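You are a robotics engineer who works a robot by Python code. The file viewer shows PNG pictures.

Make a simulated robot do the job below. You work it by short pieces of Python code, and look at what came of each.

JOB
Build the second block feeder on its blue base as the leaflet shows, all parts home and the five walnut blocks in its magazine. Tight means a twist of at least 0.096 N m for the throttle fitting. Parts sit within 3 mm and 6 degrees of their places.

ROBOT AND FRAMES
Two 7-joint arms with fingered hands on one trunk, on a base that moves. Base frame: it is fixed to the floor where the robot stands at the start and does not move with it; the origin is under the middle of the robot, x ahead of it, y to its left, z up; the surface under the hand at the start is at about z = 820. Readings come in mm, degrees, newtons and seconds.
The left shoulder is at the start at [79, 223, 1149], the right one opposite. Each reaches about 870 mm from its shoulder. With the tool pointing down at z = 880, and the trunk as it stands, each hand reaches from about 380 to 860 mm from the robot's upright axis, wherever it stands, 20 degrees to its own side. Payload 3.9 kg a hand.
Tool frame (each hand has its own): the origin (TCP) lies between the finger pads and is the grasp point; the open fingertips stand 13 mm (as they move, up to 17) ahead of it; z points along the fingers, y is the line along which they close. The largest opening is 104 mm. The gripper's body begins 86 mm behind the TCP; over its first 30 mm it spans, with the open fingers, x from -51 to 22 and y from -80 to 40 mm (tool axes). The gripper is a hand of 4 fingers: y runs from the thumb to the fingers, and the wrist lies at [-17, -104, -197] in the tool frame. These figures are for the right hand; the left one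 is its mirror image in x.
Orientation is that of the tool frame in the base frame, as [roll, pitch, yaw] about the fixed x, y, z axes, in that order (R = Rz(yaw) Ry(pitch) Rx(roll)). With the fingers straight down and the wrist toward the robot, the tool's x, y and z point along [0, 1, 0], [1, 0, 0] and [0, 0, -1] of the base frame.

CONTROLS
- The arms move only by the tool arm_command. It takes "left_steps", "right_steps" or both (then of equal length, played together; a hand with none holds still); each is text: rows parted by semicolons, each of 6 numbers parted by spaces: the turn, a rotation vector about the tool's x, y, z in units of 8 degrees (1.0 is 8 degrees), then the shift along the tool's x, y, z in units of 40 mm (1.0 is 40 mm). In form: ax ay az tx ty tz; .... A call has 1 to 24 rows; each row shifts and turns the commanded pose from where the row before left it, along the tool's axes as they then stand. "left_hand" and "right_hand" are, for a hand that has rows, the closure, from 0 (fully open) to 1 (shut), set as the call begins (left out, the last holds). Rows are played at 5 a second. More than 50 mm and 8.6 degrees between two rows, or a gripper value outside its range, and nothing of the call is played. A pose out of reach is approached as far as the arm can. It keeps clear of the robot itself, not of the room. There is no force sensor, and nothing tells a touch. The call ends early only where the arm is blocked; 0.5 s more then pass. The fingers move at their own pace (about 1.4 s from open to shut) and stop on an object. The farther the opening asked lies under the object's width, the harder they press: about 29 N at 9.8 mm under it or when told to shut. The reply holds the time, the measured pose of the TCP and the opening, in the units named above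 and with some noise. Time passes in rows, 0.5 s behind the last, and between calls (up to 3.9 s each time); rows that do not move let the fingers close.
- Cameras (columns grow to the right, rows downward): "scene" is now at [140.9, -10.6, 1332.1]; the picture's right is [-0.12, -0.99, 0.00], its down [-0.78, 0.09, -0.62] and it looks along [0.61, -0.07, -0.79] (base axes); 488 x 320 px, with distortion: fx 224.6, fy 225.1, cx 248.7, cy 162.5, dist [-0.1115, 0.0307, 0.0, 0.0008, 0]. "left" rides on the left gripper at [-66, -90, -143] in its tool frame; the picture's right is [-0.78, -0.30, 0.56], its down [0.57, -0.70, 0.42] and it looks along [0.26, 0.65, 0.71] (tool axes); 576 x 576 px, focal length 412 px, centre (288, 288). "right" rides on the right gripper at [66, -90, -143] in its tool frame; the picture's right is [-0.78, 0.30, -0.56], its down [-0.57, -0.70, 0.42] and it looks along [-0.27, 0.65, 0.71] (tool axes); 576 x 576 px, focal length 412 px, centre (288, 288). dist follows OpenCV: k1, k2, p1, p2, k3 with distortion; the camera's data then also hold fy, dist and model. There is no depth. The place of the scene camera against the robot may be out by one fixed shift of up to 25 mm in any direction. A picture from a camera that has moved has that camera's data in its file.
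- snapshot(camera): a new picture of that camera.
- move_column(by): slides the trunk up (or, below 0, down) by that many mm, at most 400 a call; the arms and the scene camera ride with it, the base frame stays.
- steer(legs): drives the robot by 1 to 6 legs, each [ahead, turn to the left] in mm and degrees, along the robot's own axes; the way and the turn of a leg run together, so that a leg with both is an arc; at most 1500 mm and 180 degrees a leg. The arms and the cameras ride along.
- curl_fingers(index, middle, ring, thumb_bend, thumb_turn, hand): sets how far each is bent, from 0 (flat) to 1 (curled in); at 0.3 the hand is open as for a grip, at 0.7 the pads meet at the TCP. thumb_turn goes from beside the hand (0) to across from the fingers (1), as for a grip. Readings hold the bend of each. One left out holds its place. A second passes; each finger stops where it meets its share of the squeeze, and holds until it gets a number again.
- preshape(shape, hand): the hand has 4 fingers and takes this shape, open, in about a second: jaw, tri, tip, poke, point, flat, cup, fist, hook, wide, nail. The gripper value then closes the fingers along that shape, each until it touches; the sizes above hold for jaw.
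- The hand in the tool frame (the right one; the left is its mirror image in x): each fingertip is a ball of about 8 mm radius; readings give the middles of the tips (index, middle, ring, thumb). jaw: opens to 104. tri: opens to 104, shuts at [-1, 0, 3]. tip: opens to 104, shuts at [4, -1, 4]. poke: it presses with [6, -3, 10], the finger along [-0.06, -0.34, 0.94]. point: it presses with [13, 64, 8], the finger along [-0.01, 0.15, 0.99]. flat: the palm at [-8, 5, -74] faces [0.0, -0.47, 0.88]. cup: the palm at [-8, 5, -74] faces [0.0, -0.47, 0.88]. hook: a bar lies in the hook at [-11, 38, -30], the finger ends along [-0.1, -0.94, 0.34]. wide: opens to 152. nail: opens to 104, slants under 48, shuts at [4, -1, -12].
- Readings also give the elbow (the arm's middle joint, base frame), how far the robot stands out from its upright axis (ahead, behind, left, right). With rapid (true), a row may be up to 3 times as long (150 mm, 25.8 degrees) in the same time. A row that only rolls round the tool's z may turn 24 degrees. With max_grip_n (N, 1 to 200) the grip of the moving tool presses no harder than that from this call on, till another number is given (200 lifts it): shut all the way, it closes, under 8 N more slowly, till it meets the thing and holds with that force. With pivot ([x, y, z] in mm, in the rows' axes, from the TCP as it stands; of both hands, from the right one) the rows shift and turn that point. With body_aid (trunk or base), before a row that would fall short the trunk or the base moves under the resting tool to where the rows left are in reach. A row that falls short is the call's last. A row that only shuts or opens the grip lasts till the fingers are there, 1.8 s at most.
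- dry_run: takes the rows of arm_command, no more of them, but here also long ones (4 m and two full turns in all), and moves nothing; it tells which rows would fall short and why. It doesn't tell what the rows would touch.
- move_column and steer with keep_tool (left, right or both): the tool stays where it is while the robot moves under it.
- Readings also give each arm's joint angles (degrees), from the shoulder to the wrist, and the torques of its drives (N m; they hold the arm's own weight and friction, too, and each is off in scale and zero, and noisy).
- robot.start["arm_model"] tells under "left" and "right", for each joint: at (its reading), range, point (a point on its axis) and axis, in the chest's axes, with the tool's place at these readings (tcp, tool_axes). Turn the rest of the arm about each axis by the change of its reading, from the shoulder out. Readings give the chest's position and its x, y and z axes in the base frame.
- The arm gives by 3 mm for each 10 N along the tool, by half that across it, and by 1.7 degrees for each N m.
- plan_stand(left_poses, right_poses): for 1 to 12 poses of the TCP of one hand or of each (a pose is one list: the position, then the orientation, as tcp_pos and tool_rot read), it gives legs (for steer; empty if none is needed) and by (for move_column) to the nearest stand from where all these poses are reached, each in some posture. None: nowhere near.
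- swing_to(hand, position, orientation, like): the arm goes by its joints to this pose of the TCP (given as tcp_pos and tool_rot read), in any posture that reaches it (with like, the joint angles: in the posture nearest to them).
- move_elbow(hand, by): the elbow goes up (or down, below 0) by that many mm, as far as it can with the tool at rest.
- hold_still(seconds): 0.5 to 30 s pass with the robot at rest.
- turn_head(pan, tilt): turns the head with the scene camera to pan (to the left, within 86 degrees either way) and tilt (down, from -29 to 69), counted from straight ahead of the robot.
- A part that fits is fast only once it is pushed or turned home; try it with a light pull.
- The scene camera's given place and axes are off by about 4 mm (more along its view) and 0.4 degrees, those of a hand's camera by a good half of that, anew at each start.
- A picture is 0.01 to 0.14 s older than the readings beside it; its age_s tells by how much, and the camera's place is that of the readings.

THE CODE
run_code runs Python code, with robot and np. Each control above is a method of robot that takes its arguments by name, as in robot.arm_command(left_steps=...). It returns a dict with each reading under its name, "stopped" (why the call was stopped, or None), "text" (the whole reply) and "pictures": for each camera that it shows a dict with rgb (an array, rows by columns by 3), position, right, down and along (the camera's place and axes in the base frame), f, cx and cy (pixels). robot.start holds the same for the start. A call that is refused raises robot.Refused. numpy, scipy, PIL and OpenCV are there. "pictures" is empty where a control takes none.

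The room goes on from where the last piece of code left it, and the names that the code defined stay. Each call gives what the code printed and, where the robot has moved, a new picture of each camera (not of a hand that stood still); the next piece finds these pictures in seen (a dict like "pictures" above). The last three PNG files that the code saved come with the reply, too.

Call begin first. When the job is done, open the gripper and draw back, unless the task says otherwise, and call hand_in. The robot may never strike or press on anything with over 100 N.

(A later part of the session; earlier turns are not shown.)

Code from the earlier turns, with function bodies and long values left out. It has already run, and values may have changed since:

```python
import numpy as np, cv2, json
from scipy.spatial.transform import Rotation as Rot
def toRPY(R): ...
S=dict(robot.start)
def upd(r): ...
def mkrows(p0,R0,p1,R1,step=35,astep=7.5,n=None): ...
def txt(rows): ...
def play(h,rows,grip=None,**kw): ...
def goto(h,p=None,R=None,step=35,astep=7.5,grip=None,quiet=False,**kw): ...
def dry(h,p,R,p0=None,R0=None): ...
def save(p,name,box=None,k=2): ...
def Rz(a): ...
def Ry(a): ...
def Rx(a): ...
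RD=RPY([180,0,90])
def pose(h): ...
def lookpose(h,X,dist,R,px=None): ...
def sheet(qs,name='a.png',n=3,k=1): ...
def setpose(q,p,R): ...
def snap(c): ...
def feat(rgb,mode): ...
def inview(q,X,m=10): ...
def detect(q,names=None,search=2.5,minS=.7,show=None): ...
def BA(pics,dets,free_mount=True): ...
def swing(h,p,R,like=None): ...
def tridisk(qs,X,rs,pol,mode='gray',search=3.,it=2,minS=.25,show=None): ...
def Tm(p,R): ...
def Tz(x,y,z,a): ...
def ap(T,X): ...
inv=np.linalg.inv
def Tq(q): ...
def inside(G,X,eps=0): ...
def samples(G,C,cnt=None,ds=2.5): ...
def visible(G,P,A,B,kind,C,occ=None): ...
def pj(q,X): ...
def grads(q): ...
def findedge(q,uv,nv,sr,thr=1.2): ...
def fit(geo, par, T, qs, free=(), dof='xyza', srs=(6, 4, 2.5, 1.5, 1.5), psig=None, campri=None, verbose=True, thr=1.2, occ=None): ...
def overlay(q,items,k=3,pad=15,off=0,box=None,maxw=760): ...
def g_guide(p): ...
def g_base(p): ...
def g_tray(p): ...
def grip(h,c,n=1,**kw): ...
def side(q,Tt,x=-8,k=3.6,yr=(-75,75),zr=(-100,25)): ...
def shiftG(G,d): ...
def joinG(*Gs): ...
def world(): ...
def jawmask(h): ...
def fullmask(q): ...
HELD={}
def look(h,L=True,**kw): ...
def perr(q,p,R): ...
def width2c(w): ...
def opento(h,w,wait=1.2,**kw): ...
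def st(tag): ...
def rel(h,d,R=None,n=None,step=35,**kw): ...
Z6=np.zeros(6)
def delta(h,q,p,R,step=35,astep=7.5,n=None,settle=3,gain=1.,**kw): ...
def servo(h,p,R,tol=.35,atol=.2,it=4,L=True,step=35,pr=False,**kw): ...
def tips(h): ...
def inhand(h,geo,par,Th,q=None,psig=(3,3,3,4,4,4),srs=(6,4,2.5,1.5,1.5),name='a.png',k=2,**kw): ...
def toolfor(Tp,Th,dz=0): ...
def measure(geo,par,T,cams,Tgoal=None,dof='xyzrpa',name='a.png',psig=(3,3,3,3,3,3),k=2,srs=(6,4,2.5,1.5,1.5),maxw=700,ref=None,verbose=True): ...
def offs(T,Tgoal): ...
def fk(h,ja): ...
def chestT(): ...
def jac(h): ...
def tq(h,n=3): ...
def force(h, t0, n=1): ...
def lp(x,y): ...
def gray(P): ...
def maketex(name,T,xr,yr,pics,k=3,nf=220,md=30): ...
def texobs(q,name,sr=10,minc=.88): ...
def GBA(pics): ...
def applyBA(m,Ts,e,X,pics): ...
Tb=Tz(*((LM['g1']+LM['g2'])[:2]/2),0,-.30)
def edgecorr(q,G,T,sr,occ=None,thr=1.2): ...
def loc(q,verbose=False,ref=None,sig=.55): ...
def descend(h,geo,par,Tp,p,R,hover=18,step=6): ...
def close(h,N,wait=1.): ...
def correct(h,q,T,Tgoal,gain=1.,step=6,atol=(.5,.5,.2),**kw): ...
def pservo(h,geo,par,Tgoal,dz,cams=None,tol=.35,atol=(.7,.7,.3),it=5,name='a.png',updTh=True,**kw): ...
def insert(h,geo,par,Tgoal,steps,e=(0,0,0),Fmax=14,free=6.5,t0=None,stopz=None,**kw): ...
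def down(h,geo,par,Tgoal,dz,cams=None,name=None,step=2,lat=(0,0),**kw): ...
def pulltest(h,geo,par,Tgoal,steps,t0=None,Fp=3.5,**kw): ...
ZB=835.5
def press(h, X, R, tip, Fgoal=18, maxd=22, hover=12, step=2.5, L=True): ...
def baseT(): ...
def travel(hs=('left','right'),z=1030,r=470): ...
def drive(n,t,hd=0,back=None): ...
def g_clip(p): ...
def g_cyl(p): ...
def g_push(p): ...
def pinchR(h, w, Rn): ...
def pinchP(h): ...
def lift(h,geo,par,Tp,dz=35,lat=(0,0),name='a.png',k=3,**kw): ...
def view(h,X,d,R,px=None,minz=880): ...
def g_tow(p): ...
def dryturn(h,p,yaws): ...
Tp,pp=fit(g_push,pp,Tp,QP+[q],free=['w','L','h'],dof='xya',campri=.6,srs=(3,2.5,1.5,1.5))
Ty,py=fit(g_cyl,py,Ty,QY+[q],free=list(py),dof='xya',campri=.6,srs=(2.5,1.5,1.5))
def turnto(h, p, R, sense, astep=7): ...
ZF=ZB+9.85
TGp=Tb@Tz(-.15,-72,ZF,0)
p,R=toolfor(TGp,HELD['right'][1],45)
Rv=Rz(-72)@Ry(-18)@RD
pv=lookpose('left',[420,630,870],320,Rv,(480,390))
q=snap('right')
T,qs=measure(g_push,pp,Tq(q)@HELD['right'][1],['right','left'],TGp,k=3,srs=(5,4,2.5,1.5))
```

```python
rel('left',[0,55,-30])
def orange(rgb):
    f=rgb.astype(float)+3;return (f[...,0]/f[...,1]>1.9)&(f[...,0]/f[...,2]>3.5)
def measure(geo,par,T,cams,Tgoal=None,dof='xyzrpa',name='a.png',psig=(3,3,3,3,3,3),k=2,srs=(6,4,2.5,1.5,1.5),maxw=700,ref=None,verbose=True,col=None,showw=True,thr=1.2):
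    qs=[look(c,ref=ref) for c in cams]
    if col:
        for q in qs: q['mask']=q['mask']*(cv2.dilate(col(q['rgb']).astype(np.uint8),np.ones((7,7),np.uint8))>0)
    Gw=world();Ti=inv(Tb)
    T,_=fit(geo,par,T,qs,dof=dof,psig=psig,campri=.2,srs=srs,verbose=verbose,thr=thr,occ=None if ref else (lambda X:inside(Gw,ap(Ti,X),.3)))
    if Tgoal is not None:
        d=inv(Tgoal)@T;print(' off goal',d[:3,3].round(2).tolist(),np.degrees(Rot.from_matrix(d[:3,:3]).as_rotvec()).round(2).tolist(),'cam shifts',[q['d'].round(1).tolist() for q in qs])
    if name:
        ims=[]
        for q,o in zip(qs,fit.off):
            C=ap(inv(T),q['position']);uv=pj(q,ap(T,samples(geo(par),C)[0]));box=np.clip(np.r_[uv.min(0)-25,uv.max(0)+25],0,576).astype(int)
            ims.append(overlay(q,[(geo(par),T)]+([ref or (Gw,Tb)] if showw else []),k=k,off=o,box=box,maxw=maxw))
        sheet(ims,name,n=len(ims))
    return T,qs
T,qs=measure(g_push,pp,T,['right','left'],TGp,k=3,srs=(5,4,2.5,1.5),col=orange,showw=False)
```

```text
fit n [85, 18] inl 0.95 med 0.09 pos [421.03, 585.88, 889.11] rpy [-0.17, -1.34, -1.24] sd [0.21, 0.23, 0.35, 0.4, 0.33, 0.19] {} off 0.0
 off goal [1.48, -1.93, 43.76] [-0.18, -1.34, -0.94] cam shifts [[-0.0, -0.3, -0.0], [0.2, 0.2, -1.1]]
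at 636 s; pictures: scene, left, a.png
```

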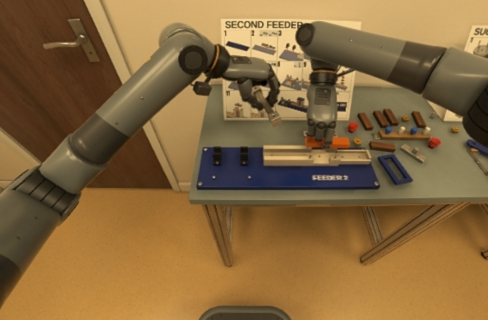

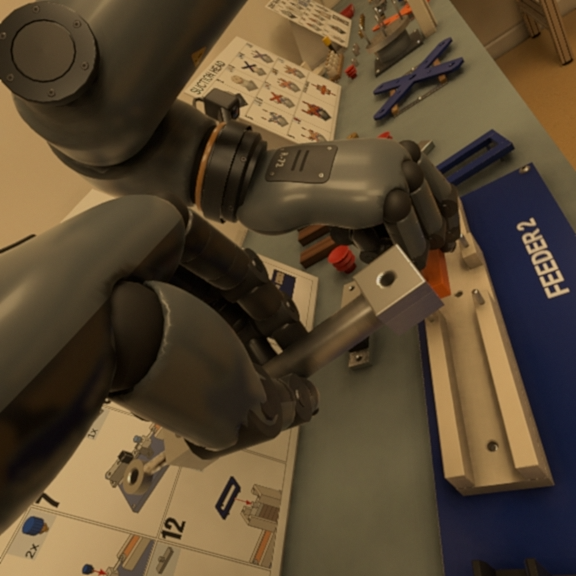

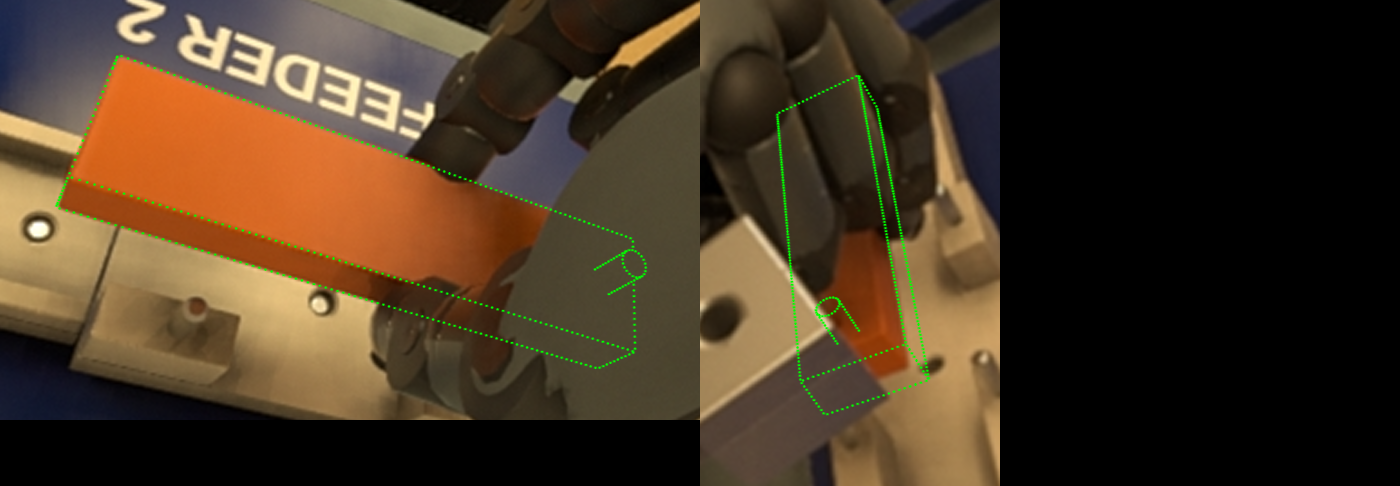

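```python
Rv=Rz(-66)@Ry(-18)@RD
pv=lookpose('left',[420,635,880],370,Rv,(490,410));print(pv,dry('left',pv,Rv)[:60])
goto('left',pv,Rv)
T,qs=measure(g_push,pp,T@Tm([1,0,2],Rx(4)),['right','left'],TGp,k=4,srs=(8,6,4,2.5,1.5),col=orange,showw=False,psig=(4,4,4,8,5,5))
```

```text
[ 441.1  718.9 1082.2] every row is in reach
left fingertips at the last pose, as n
left at [ 441.1  720.  1079.1] err [-0.1  1.1 -3. ] ang 0.3 w 10.5
fit n [74, 45] inl 0.75 med 0.21 pos [422.36, 586.08, 891.97] rpy [3.85, -1.07, -0.89] sd [0.2, 0.22, 0.41, 0.43, 0.33, 0.23] {} off 0.0
 off goal [2.82, -1.73, 46.62] [3.84, -1.09, -0.56] cam shifts [[0.4, -0.3, -0.8], [0.3, -0.8, 0.4]]
at 637 s; pictures: scene, left, a.png
```

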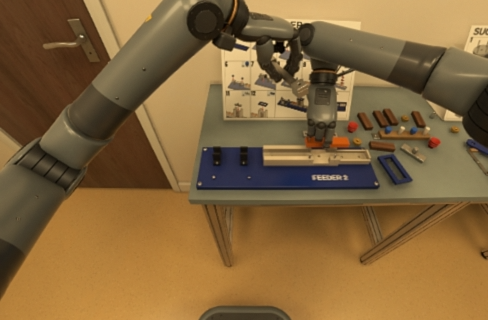

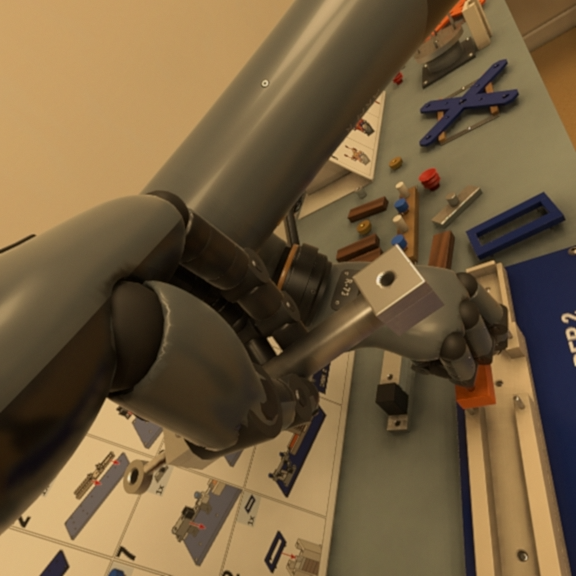

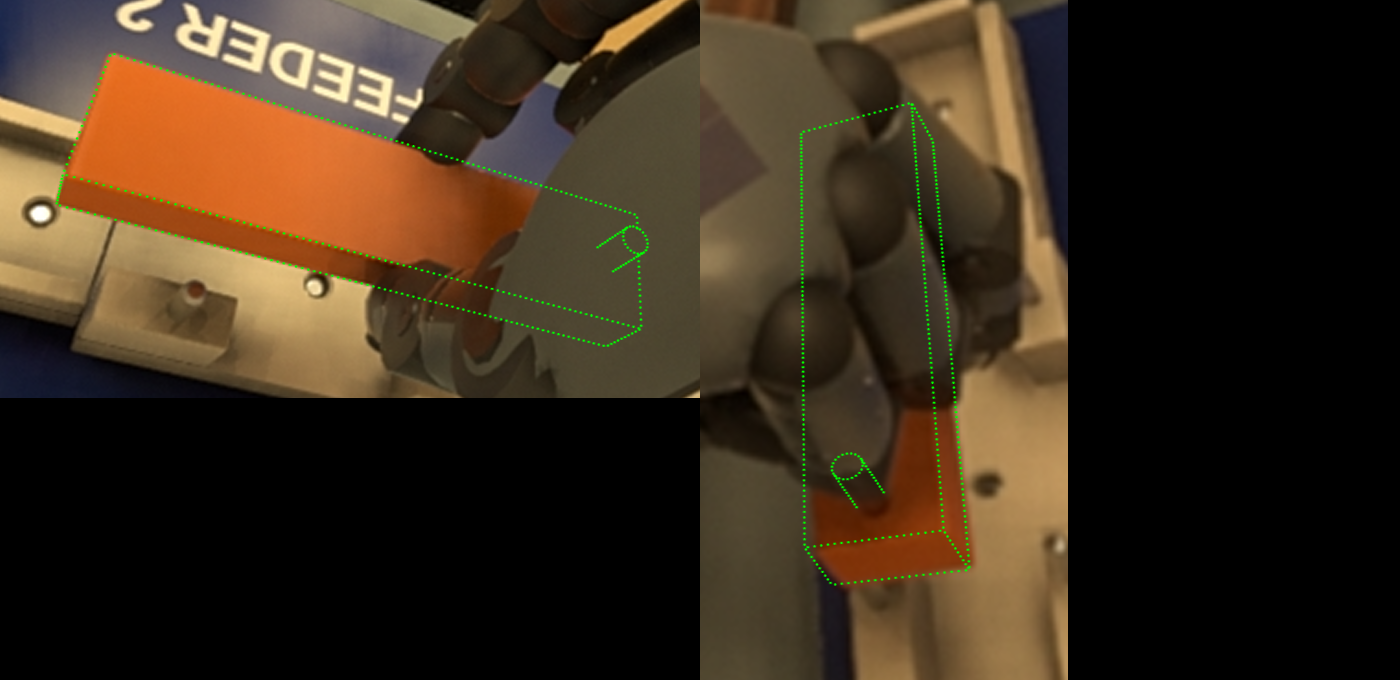

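```python
setpose(qs[0],qs[0]['tcp']+fit.off[0],qs[0]['R']);HELD['right']=(g_push(pp),inv(Tq(qs[0]))@T)
kw=dict(srs=(4,2.5,1.5),col=orange,showw=False,psig=(1.5,1.5,1.5,1,1,1))
T,qs=pservo('right',g_push,pp,TGp,20,name='a.png',k=4,atol=(1.2,2.5,.4),it=4,tol=.4,**kw);print(S['right_joint angles'])
```

```text
part 0 [2.82, -1.72, 26.71] [3.82, -0.99, -0.52]
 part 1 [1.89, -0.0, 16.22] [2.32, -0.99, -0.06]
 part 2 [1.93, 0.08, 16.01] [2.24, -0.94, 0.01]
 part 3 [1.9, 0.04, 16.04] [2.24, -0.9, 0.02]
 part 4 [1.9, 0.04, 16.09] [2.23, -0.93, 0.01]
[79.8, 48.0, -78.6, 75.1, 119.6, -108.0, -119.1]
at 639 s; pictures: scene, right, a.png
```

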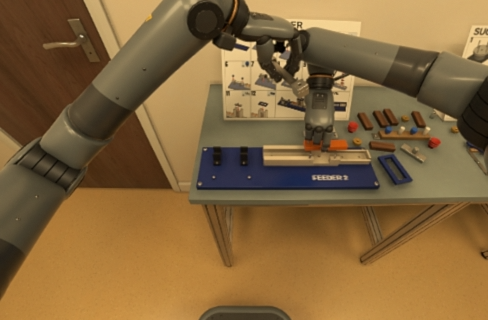

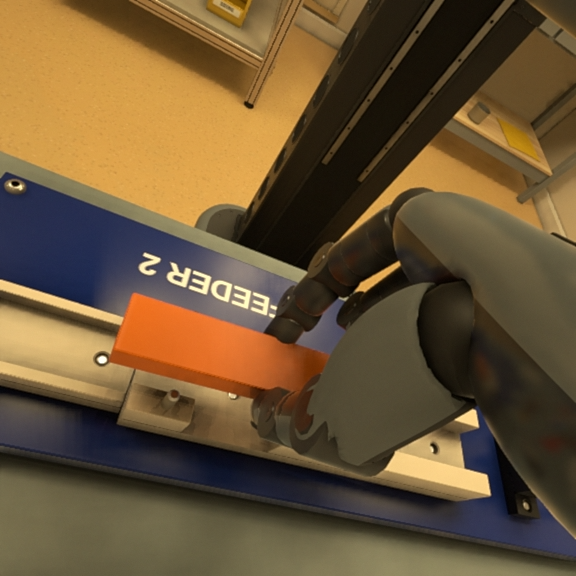

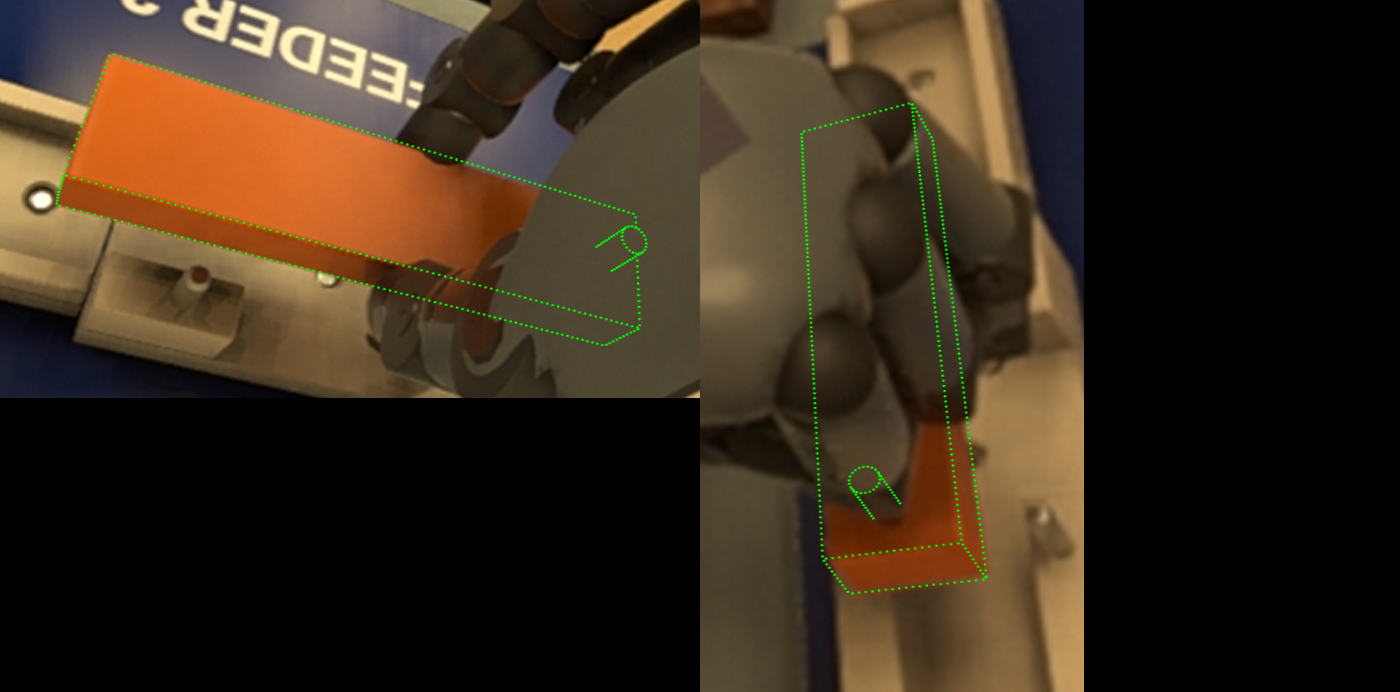

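```python
r=rel('right',[0,0,-2]);print([l for l in r['text'].split('\n') if 'short' in l or 'stop' in l.lower() or 'limit' in l or 'clear' in l])
_play=play
def play(h,rows,grip=None,**kw):
    r=None
    for i in range(0,len(rows),24):
        a={h+'_steps':txt(rows[i:i+24])}
        if grip is not None and i==0: a[h+'_hand']=grip
        r=upd(robot.arm_command(**a,**kw))
        bad=[l for l in r['text'].split('\n') if 'short' in l or 'block' in l]
        if bad: print('!!',bad[0][:260])
        if r.get('stopped') or bad: break
    return r
rel('left',[-20,70,-20])
Rv=Rz(-60)@Ry(-10)@RD
pv=lookpose('left',[420,635,860],370,Rv,(500,260));print(pv,dry('left',pv,Rv)[:60])
```

```text
[]
[ 472.8  798.4 1017.2] every row is in reach
left fingertips at the last pose, as n
at 641 s; pictures: scene, left
```

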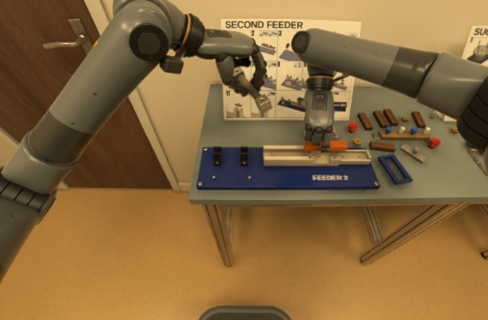

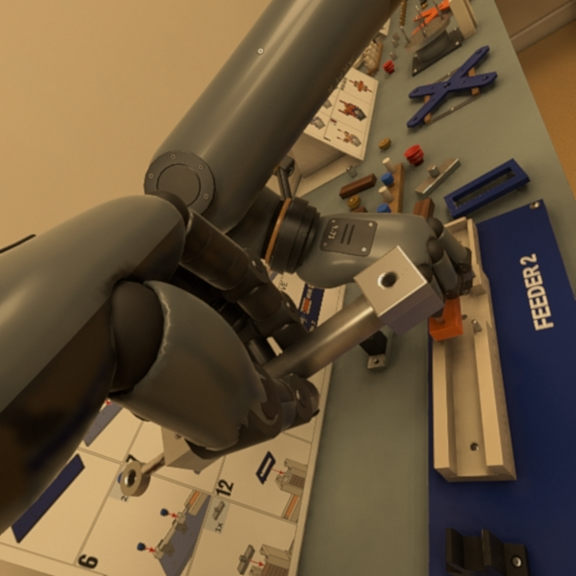

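```python
print(r['text'][:400])
goto('left',pv,Rv)
T,qs=pservo('right',g_push,pp,TGp,20,name='a.png',k=4,atol=(1.2,2.5,.4),it=4,tol=.4,**kw);print(S['right_joint angles'])
```

```text
time_s: 640.1
left_tcp_pos: [668.9, 514.8, 1080.0]
left_tool_rot: [162.2, 0.0, 2.9]
left_grip_width: 10.5
left_shape: tri
left_bend: [0.68, 0.67, 1.0, 0.66, 1.0]
left_fingertips: [[-8.4, 12.2, 3.5], [11.4, 12.3, 2.7], [30.5, -4.8, -63.4], [0.7, -12.9, 2.7]]
left_joint angles: [57.3, 31.2, -33.6, 110.2, 66.4, -69.8, 6.1]
left_joint torques: [16.13, 3.62, 6.93, 3.36, -0.82, 1.28, 0.05]
left_elbow: [
left at [ 471.5  800.4 1017.3] err [-1.3  2.   0.1] ang 0.1 w 10.5
 part 0 [1.7, 0.65, 14.56] [2.3, -0.94, -0.1]
 part 1 [0.13, -1.82, -0.08] [-0.69, -1.31, -0.11]
 part 2 [0.86, -0.91, 0.03] [-1.09, -1.39, 0.07]
 part 3 [0.35, 0.17, 0.33] [-0.5, -1.17, 0.0]
[78.9, 46.4, -80.2, 74.5, 117.9, -106.6, -118.6]
at 646 s; pictures: scene, right, left, a.png
```

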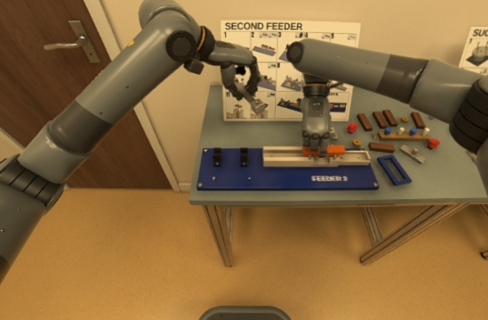

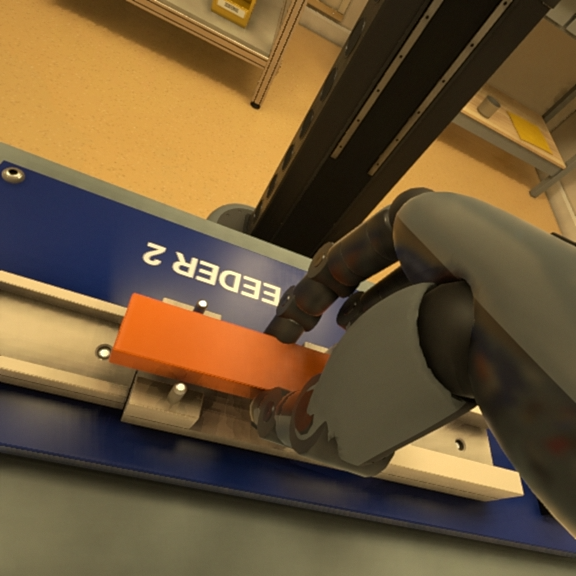

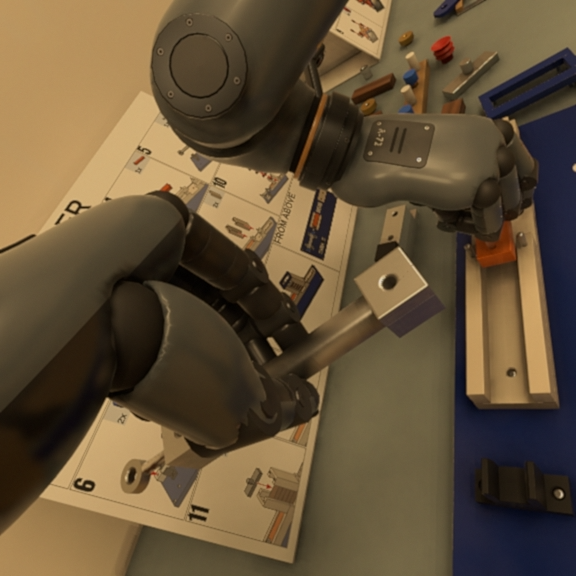

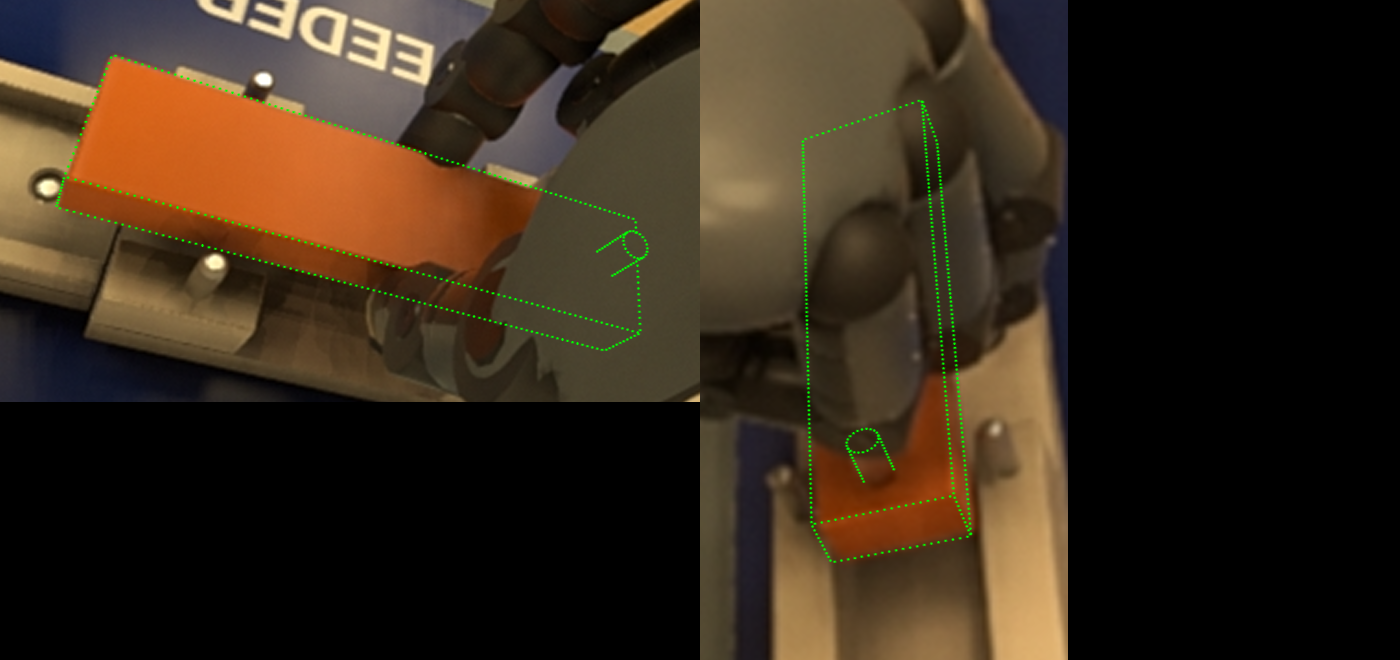

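```python
e,a=offs(T,TGp)
T,e,a=insert('right',g_push,pp,TGp,[4,4,4,4,2,2],e=e,Fmax=2.5,free=17,stopz=.8,**kw)
```

```text
down 4 off [0.3, 1.2, 16.6] [-0.3, -1.5, 0.2] slip [0.2, 0.2, 0.4] z 873.3   F [0.  0.1 0. ]
 down 4 off [0.3, 1.2, 12.5] [0.0, -1.8, 0.5] slip [0.0, 0.1, 0.2] z 869.1   F [ 0.1 -0.  -0.1]
 down 4 off [-0.3, 0.5, 8.3] [0.4, -1.4, -0.2] slip [-0.1, -0.0, -0.5] z 865.3   F [-0.1  0.  -0.4]
 down 4 off [-0.4, 1.4, 5.0] [-0.9, -0.7, 0.7] slip [-0.0, -0.2, 0.9] z 861.1   F [-0.4 -0.1 -0.4]
 down 2 off [-0.5, 0.4, 4.5] [-1.9, 0.4, 1.1] slip [0.3, -0.3, 1.6] z 858.9   F [-0.5  0.1 -0.3]
 down 2 off [0.0, 1.0, 5.0] [-2.7, 1.5, 2.0] slip [0.1, -0.1, 1.2] z 858.3   F [ 0.2 -0.  -3.4]
at 657 s; pictures: scene, right
```

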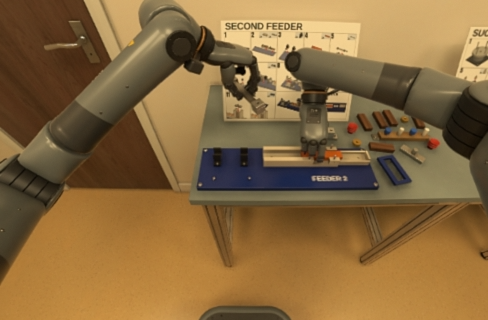

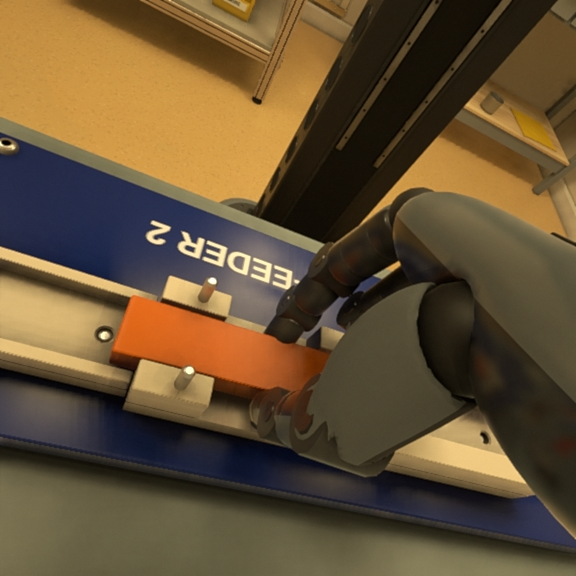

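```python
rel('right',[0,0,2]);opento('right',36,max_grip_n=200);HELD.pop('right')
rel('right',[0,0,70],step=10)
turnto('right',[420,540,960],Rz(20)@RD,-1)
upd(robot.preshape(shape='tip',hand='right'))
T,qs=measure(g_push,pp,TGp,['right','left'],TGp,k=3,srs=(5,4,2.5,1.5),col=orange,showw=False,dof='xyza')
```

```text
right turned -146 [ 0.6 -1.2  0.1] [0.4 0.2 0.1] [81.7, 99.9, -91.9, 130.2, 71.5, -38.3, 38.9]
fit n [125, 131] inl 0.75 med 0.30 pos [419.26, 587.53, 844.73] rpy [0.0, 0.0, -0.3] sd [0.17, 0.21, 0.3, 0.08] {} off 0.1
 off goal [-0.29, -0.3, -0.62] [0.0, 0.0, -0.0] cam shifts [[-0.5, 0.4, -0.6], [0.1, -0.3, 0.1]]
at 668 s; pictures: scene, right, a.png
```

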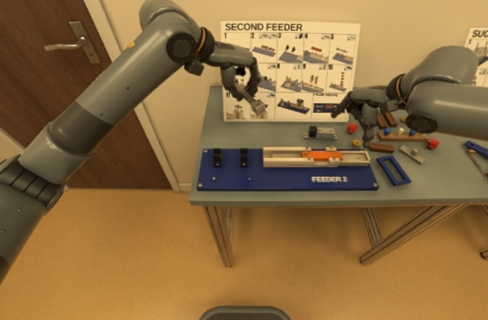

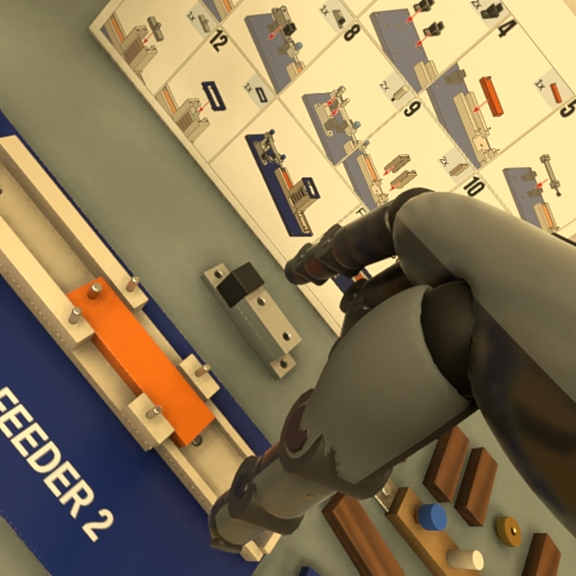

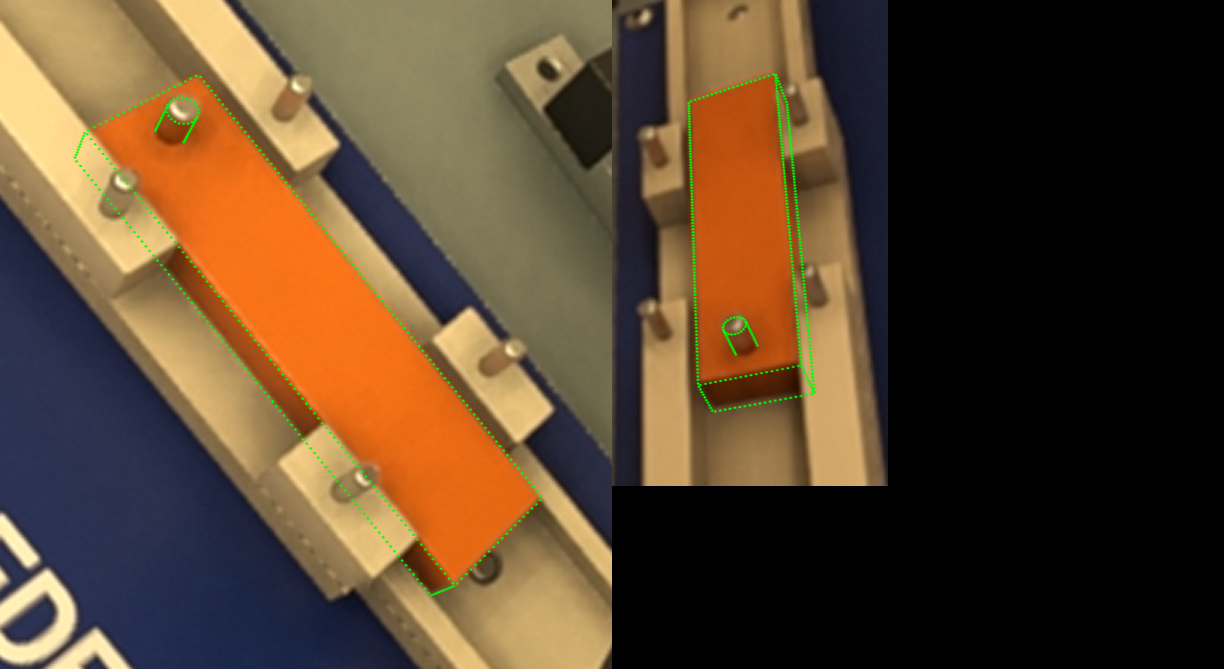

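```python
rel('left',[-10,90,0])
upd(robot.preshape(shape='poke',hand='right'));upd(robot.hold_still(seconds=1));tips('right')
TGp=Tb@Tz(-.15,29.2,ZF,0);Tpn=T.copy()
tipP=np.array(S['right_fingertips'][0])+[0,0,8.5]
R=Rz(89.7)@RD
X=ap(Tpn,[0,20,13]);p=X-R@tipP
goto('right',p+[0,0,50],R);q=servo('right',p+[0,0,10],R,tol=.7,atol=1,it=2,step=10)
t0=tq('right',3);delta('right',q,p+[0,0,2],R,step=4);tot=0
for i in range(6):
    rel('right',[0,0,-1.5]);F=force('right',t0,3);print(F,look('right')['tcp']-p)
    if F[2]<-2.5:break
ydir=Tb[:3,1]
rel('right',ydir*50,step=5);print(force('right',t0,2))
kw=dict(k=3,srs=(8,6,4,2.5,1.5),col=orange,showw=False,dof='xyza',psig=(.7,5,.4,1,1,.6))
T,qs=measure(g_push,pp,Tpn@Tz(0,49,0,0),['right','left'],TGp,**kw)
```

```text
right w 0.1 [[6.2, -9.1, -0.6], [-11.1, -3.0, -45.0], [-30.0, -7.3, -54.0], [18.6, -2.3, -34.9]] [0.74, 0.93, 0.95, 1.0, 0.84]
right at [425.  616.7 914.5] err [-0.6  0.1 -1.1] ang 0.2 w 0.1
 servo end 2 [425.5, 616.3, 876.8] [-0.12, -0.25, 1.16] [-0.06, -0.04, 0.01]
[  0.4   0.7 -13.7] [0.9 1.5 6.4]
[  2.5   4.8 -18.7]
fit n [9, 40] inl 0.73 med 0.18 pos [419.64, 633.38, 844.77] rpy [0.0, 0.0, -0.65] sd [0.23, 0.65, 0.39, 0.35] {} off 0.0
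 off goal [-0.16, -55.65, -0.58] [0.0, 0.0, -0.35] cam shifts [[-0.7, -0.2, -0.7], [0.1, 0.1, -0.4]]
at 685 s; pictures: scene, right, left, a.png
```

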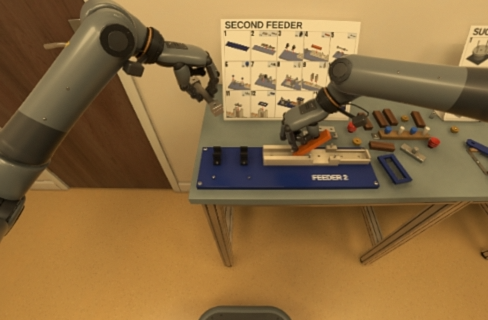

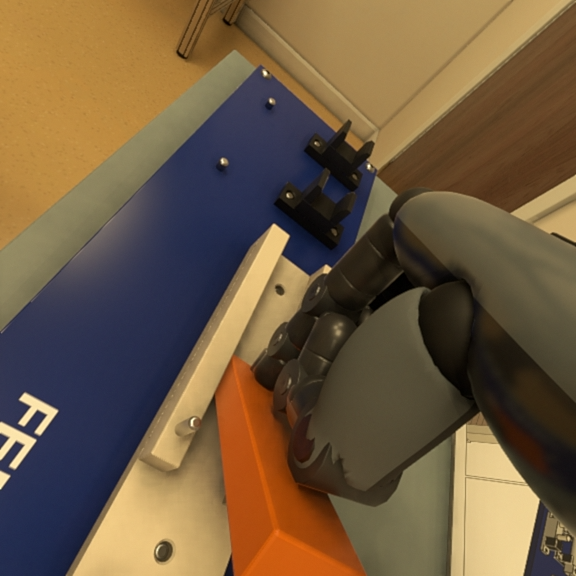

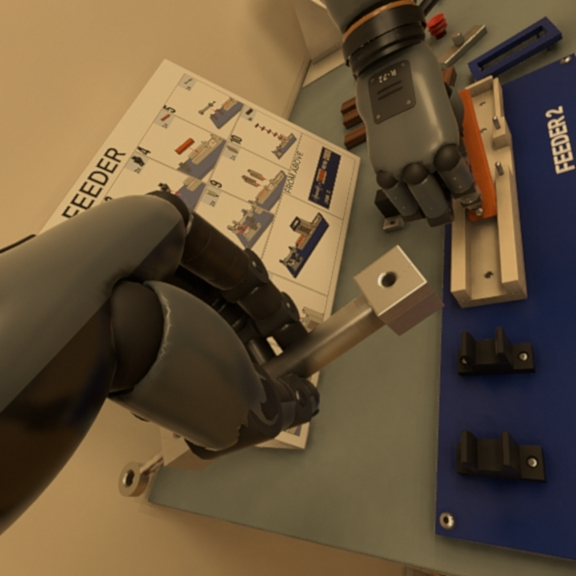

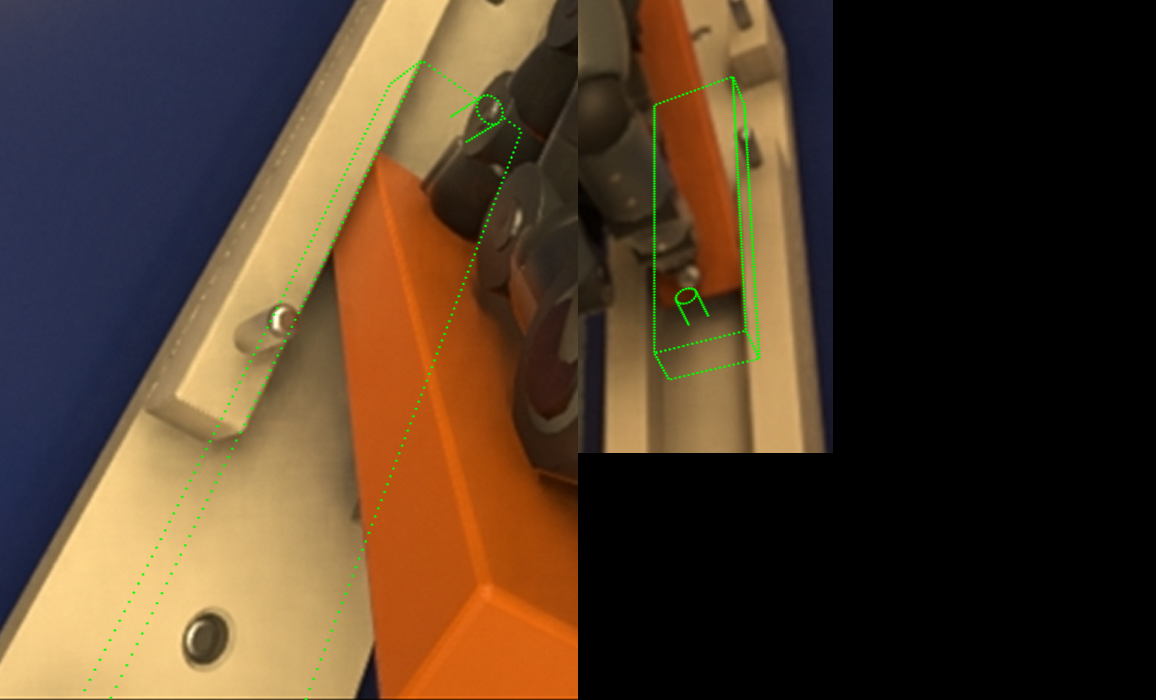

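```python
ims=[]
for d,z in((-10,1),(-10,2),(-8,2)):
    rel('right',ydir*d+[0,0,z],step=2);print(force('right',t0,2));ims.append(snap('right')['rgb'][230:576,100:400])
sheet(ims,n=3,k=1.3)
```

```text
[ -1.4  -0.6 -16. ]
[-1.3  3.2 -9.3]
[-0.9  0.5 -3. ]
at 691 s; pictures: scene, right, a.png
```

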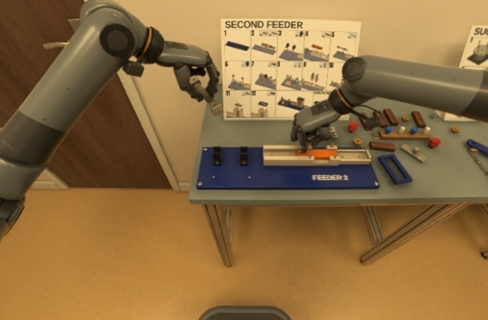

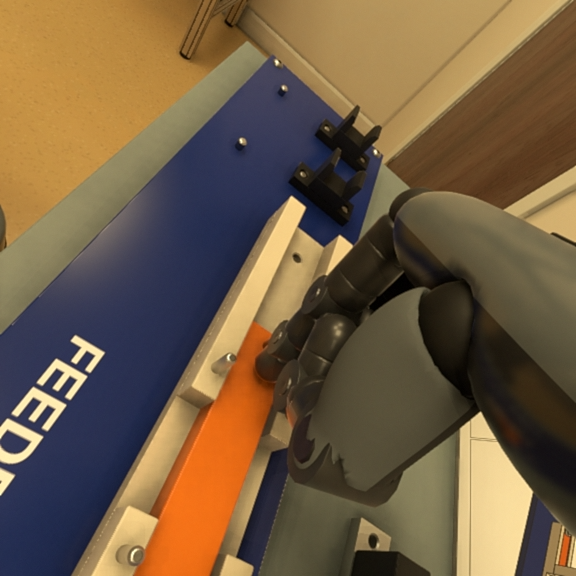

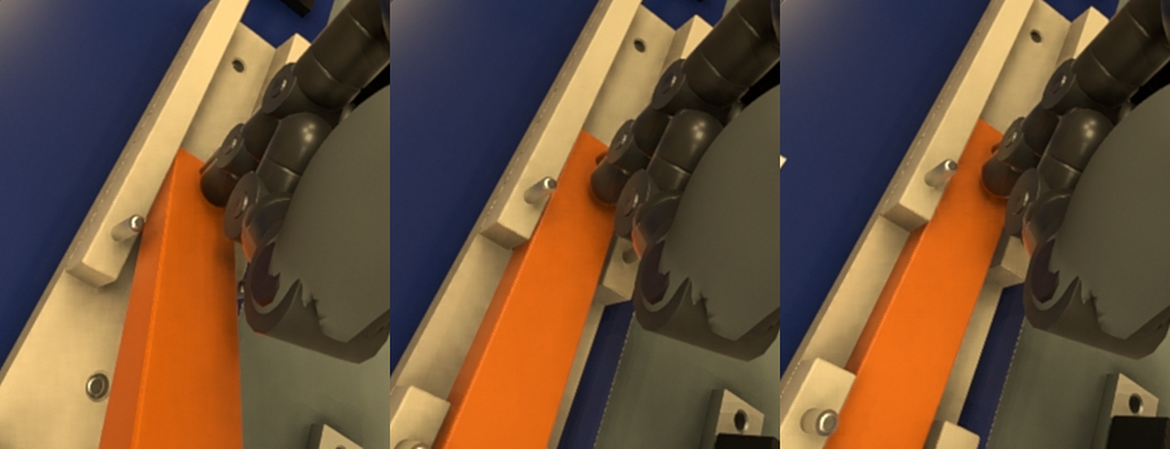

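```python
rel('right',[0,-3,45],step=6)
upd(robot.preshape(shape='point',hand='right'));upd(robot.hold_still(seconds=1));tips('right')
kw=dict(k=3,srs=(8,6,4,2.5,1.5),col=orange,showw=False,dof='xyza',psig=(.7,8,.4,1,1,.6))
rel('right',[0,-130,10])
T,qs=measure(g_push,pp,Tpn@Tz(0,18,0,0),['right','left'],TGp,**{**kw,'srs':(16,10,6,4,2.5,1.5)})
q=qs[1];save(side(q,Tq(qs[0]),x=0,k=2.5,yr=(-75,85)),'b.png',k=1) if False else None
```

```text
right w 0.1 [[13.1, 62.7, 0.3], [-11.1, -7.2, -55.7], [-30.9, -9.4, -60.6], [18.9, 30.0, -26.5]] [0.29, 1.0, 1.0, 1.0, 0.87]
fit n [96, 132] inl 0.69 med 0.36 pos [418.95, 604.57, 845.56] rpy [0.0, 0.0, -0.19] sd [0.16, 0.24, 0.23, 0.11] {} off 0.1
 off goal [-0.7, -84.46, 0.21] [0.0, 0.0, 0.11] cam shifts [[-0.1, -0.6, -0.1], [-0.2, -0.9, -0.1]]
at 697 s; pictures: scene, right, a.png
```

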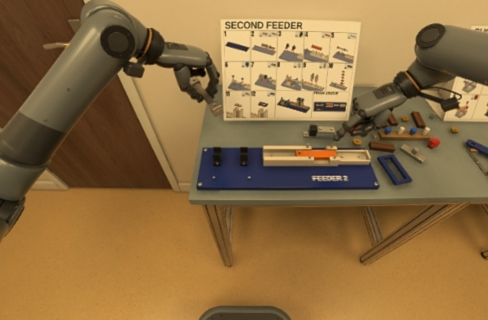

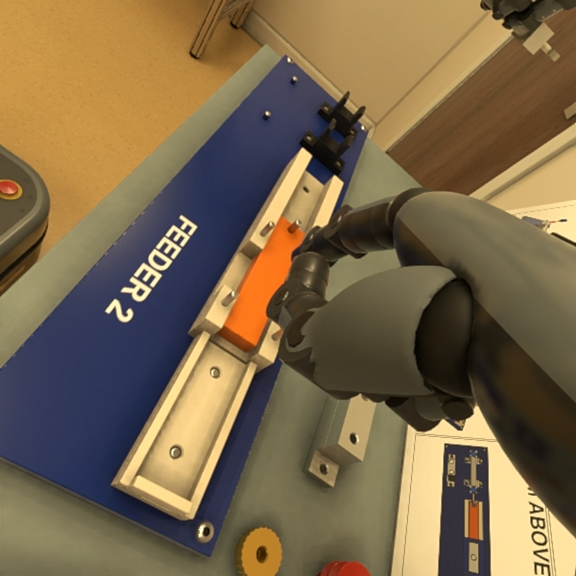

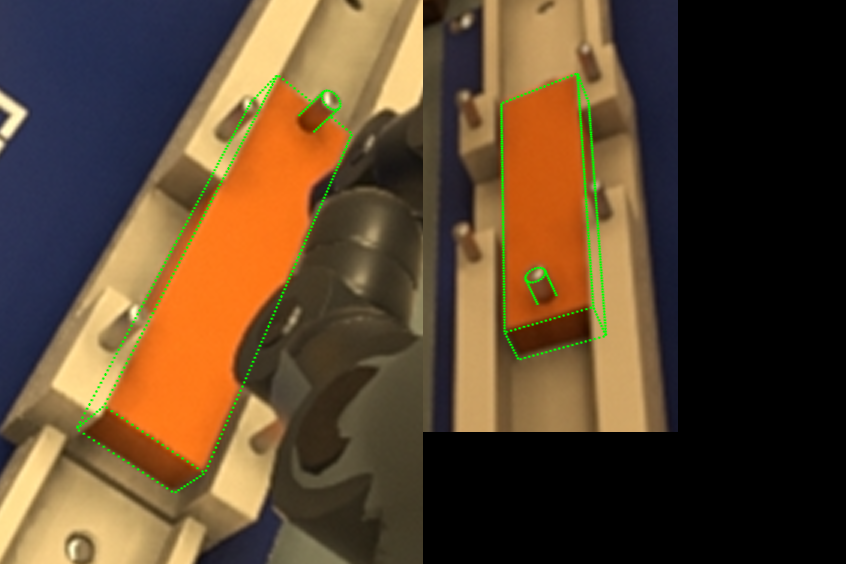

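```python
Tpn=T.copy()
tipP=np.array(S['right_fingertips'][0])
R=Rx(-15)@Rz(89.7)@RD
def fing(y,z): return ap(Tb,[-.15,y,ZF+z])-R@tipP
goto('right',fing(-127,60),R);q=servo('right',fing(-127,28),R,tol=.7,atol=1,it=2,step=10)
t0=tq('right',3);delta('right',q,fing(-127,11.3),R,step=5);F=force('right',t0,2);q=look('right');print(F,q['tcp']-fing(-127,11.3))
if abs(F).max()<2.5:
    for y in(-100,-70,-43):
        delta('right',q,fing(y,11.3),R,step=5);F=force('right',t0,2);q=look('right');print(y,F,q['tcp']-fing(y,11.3))
        if abs(F).max()>3.5: break
    T,qs=measure(g_push,pp,Tb@Tz(-.15,y+8+56.3,ZF,0),['right','left'],TGp,**kw)
```

```text
right at [432.2 472.8 923.8] err [0.2 0.5 1.9] ang 0.3 w 0.1
 servo end 2 [431.9, 471.8, 889.8] [-0.12, -0.52, -0.07] [-0.28, 0.01, -0.07]
[-0.3 -0.4  0.6] [-0.6  1.   0.8]
-100 [0.1 0.1 0. ] [ 0.7 -0.6 -0.4]
-70 [ 0.1 -0.1  0.7] [ 0.5 -0.5  0.7]
-43 [0.2 0.1 0.4] [-0.3  0.2 -0.5]
fit n [88, 130] inl 0.89 med 0.18 pos [419.71, 682.28, 845.93] rpy [0.0, 0.0, -0.04] sd [0.15, 0.24, 0.2, 0.07] {} off 0.1
 off goal [-0.34, -6.74, 0.58] [0.0, 0.0, 0.26] cam shifts [[-0.6, -0.2, 0.2], [-0.1, -0.7, -0.2]]
at 711 s; pictures: scene, right, a.png
```

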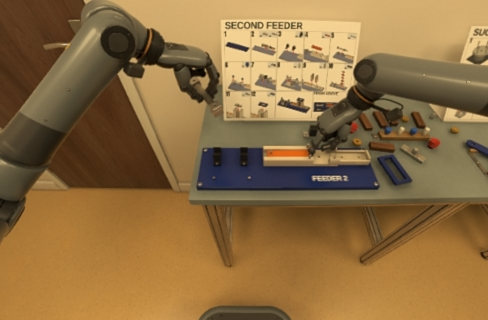

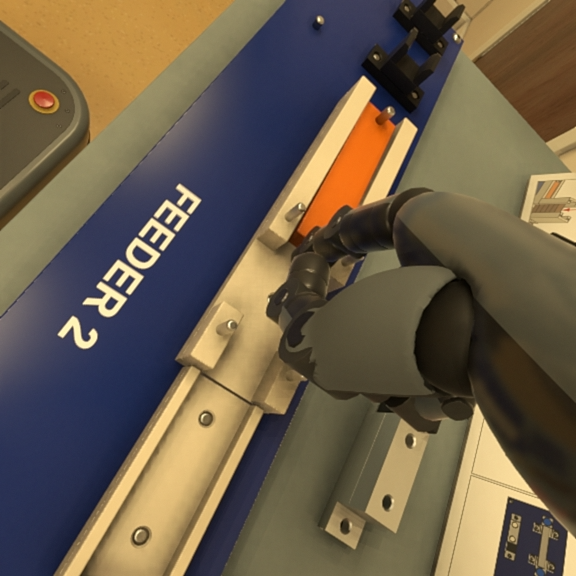

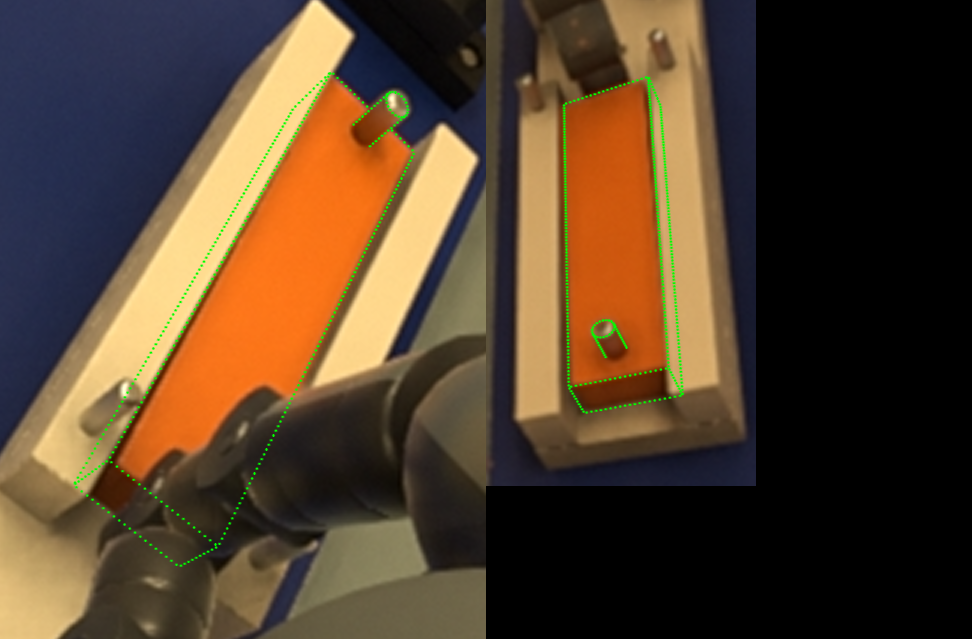

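```python
T,pp=fit(g_push,pp,T,[fullmask(q) for q in qs],free=['yp','ph','pr','L'],dof='xyza',campri=.1,srs=(2.5,1.5,1.5),psig=(.7,2,.3,1,1,.6))
YE=178.7+py['ye']
kw['srs']=(5,3,2,1.5);kw['name']=None
for i in range(5):
    pin=ap(inv(Tb)@T,[0,pp['yp'],0]);gap=YE-pin[1];print('pin',pin.round(2),'gap %.2f'%gap)
    if gap<.4:break
    d=gap-2 if gap>3 else max(gap-.2,.5)
    q=snap('right');delta('right',q,q['tcp']+ydir*d,q['R'],step=1.5)
    T,qs=measure(g_push,pp,T@Tz(0,d,0,0),['right','left'],None,verbose=False,**kw)
Tpn=T.copy()
```

```text
fit n [106, 133] inl 0.86 med 0.19 pos [419.67, 682.18, 846.09] rpy [0.0, 0.0, -0.08] sd [0.09, 0.2, 0.15, 0.07] {'yp': 48.29, 'ph': 24.5, 'pr': 2.91, 'L': 112.77} off 0.0
pin [ -0.7  70.6 846.1] gap 6.57
pin [ -0.8  74.5 846.2] gap 2.71
pin [ -0.8  77.2 846.2] gap -0.04
at 714 s; pictures: scene, right
```

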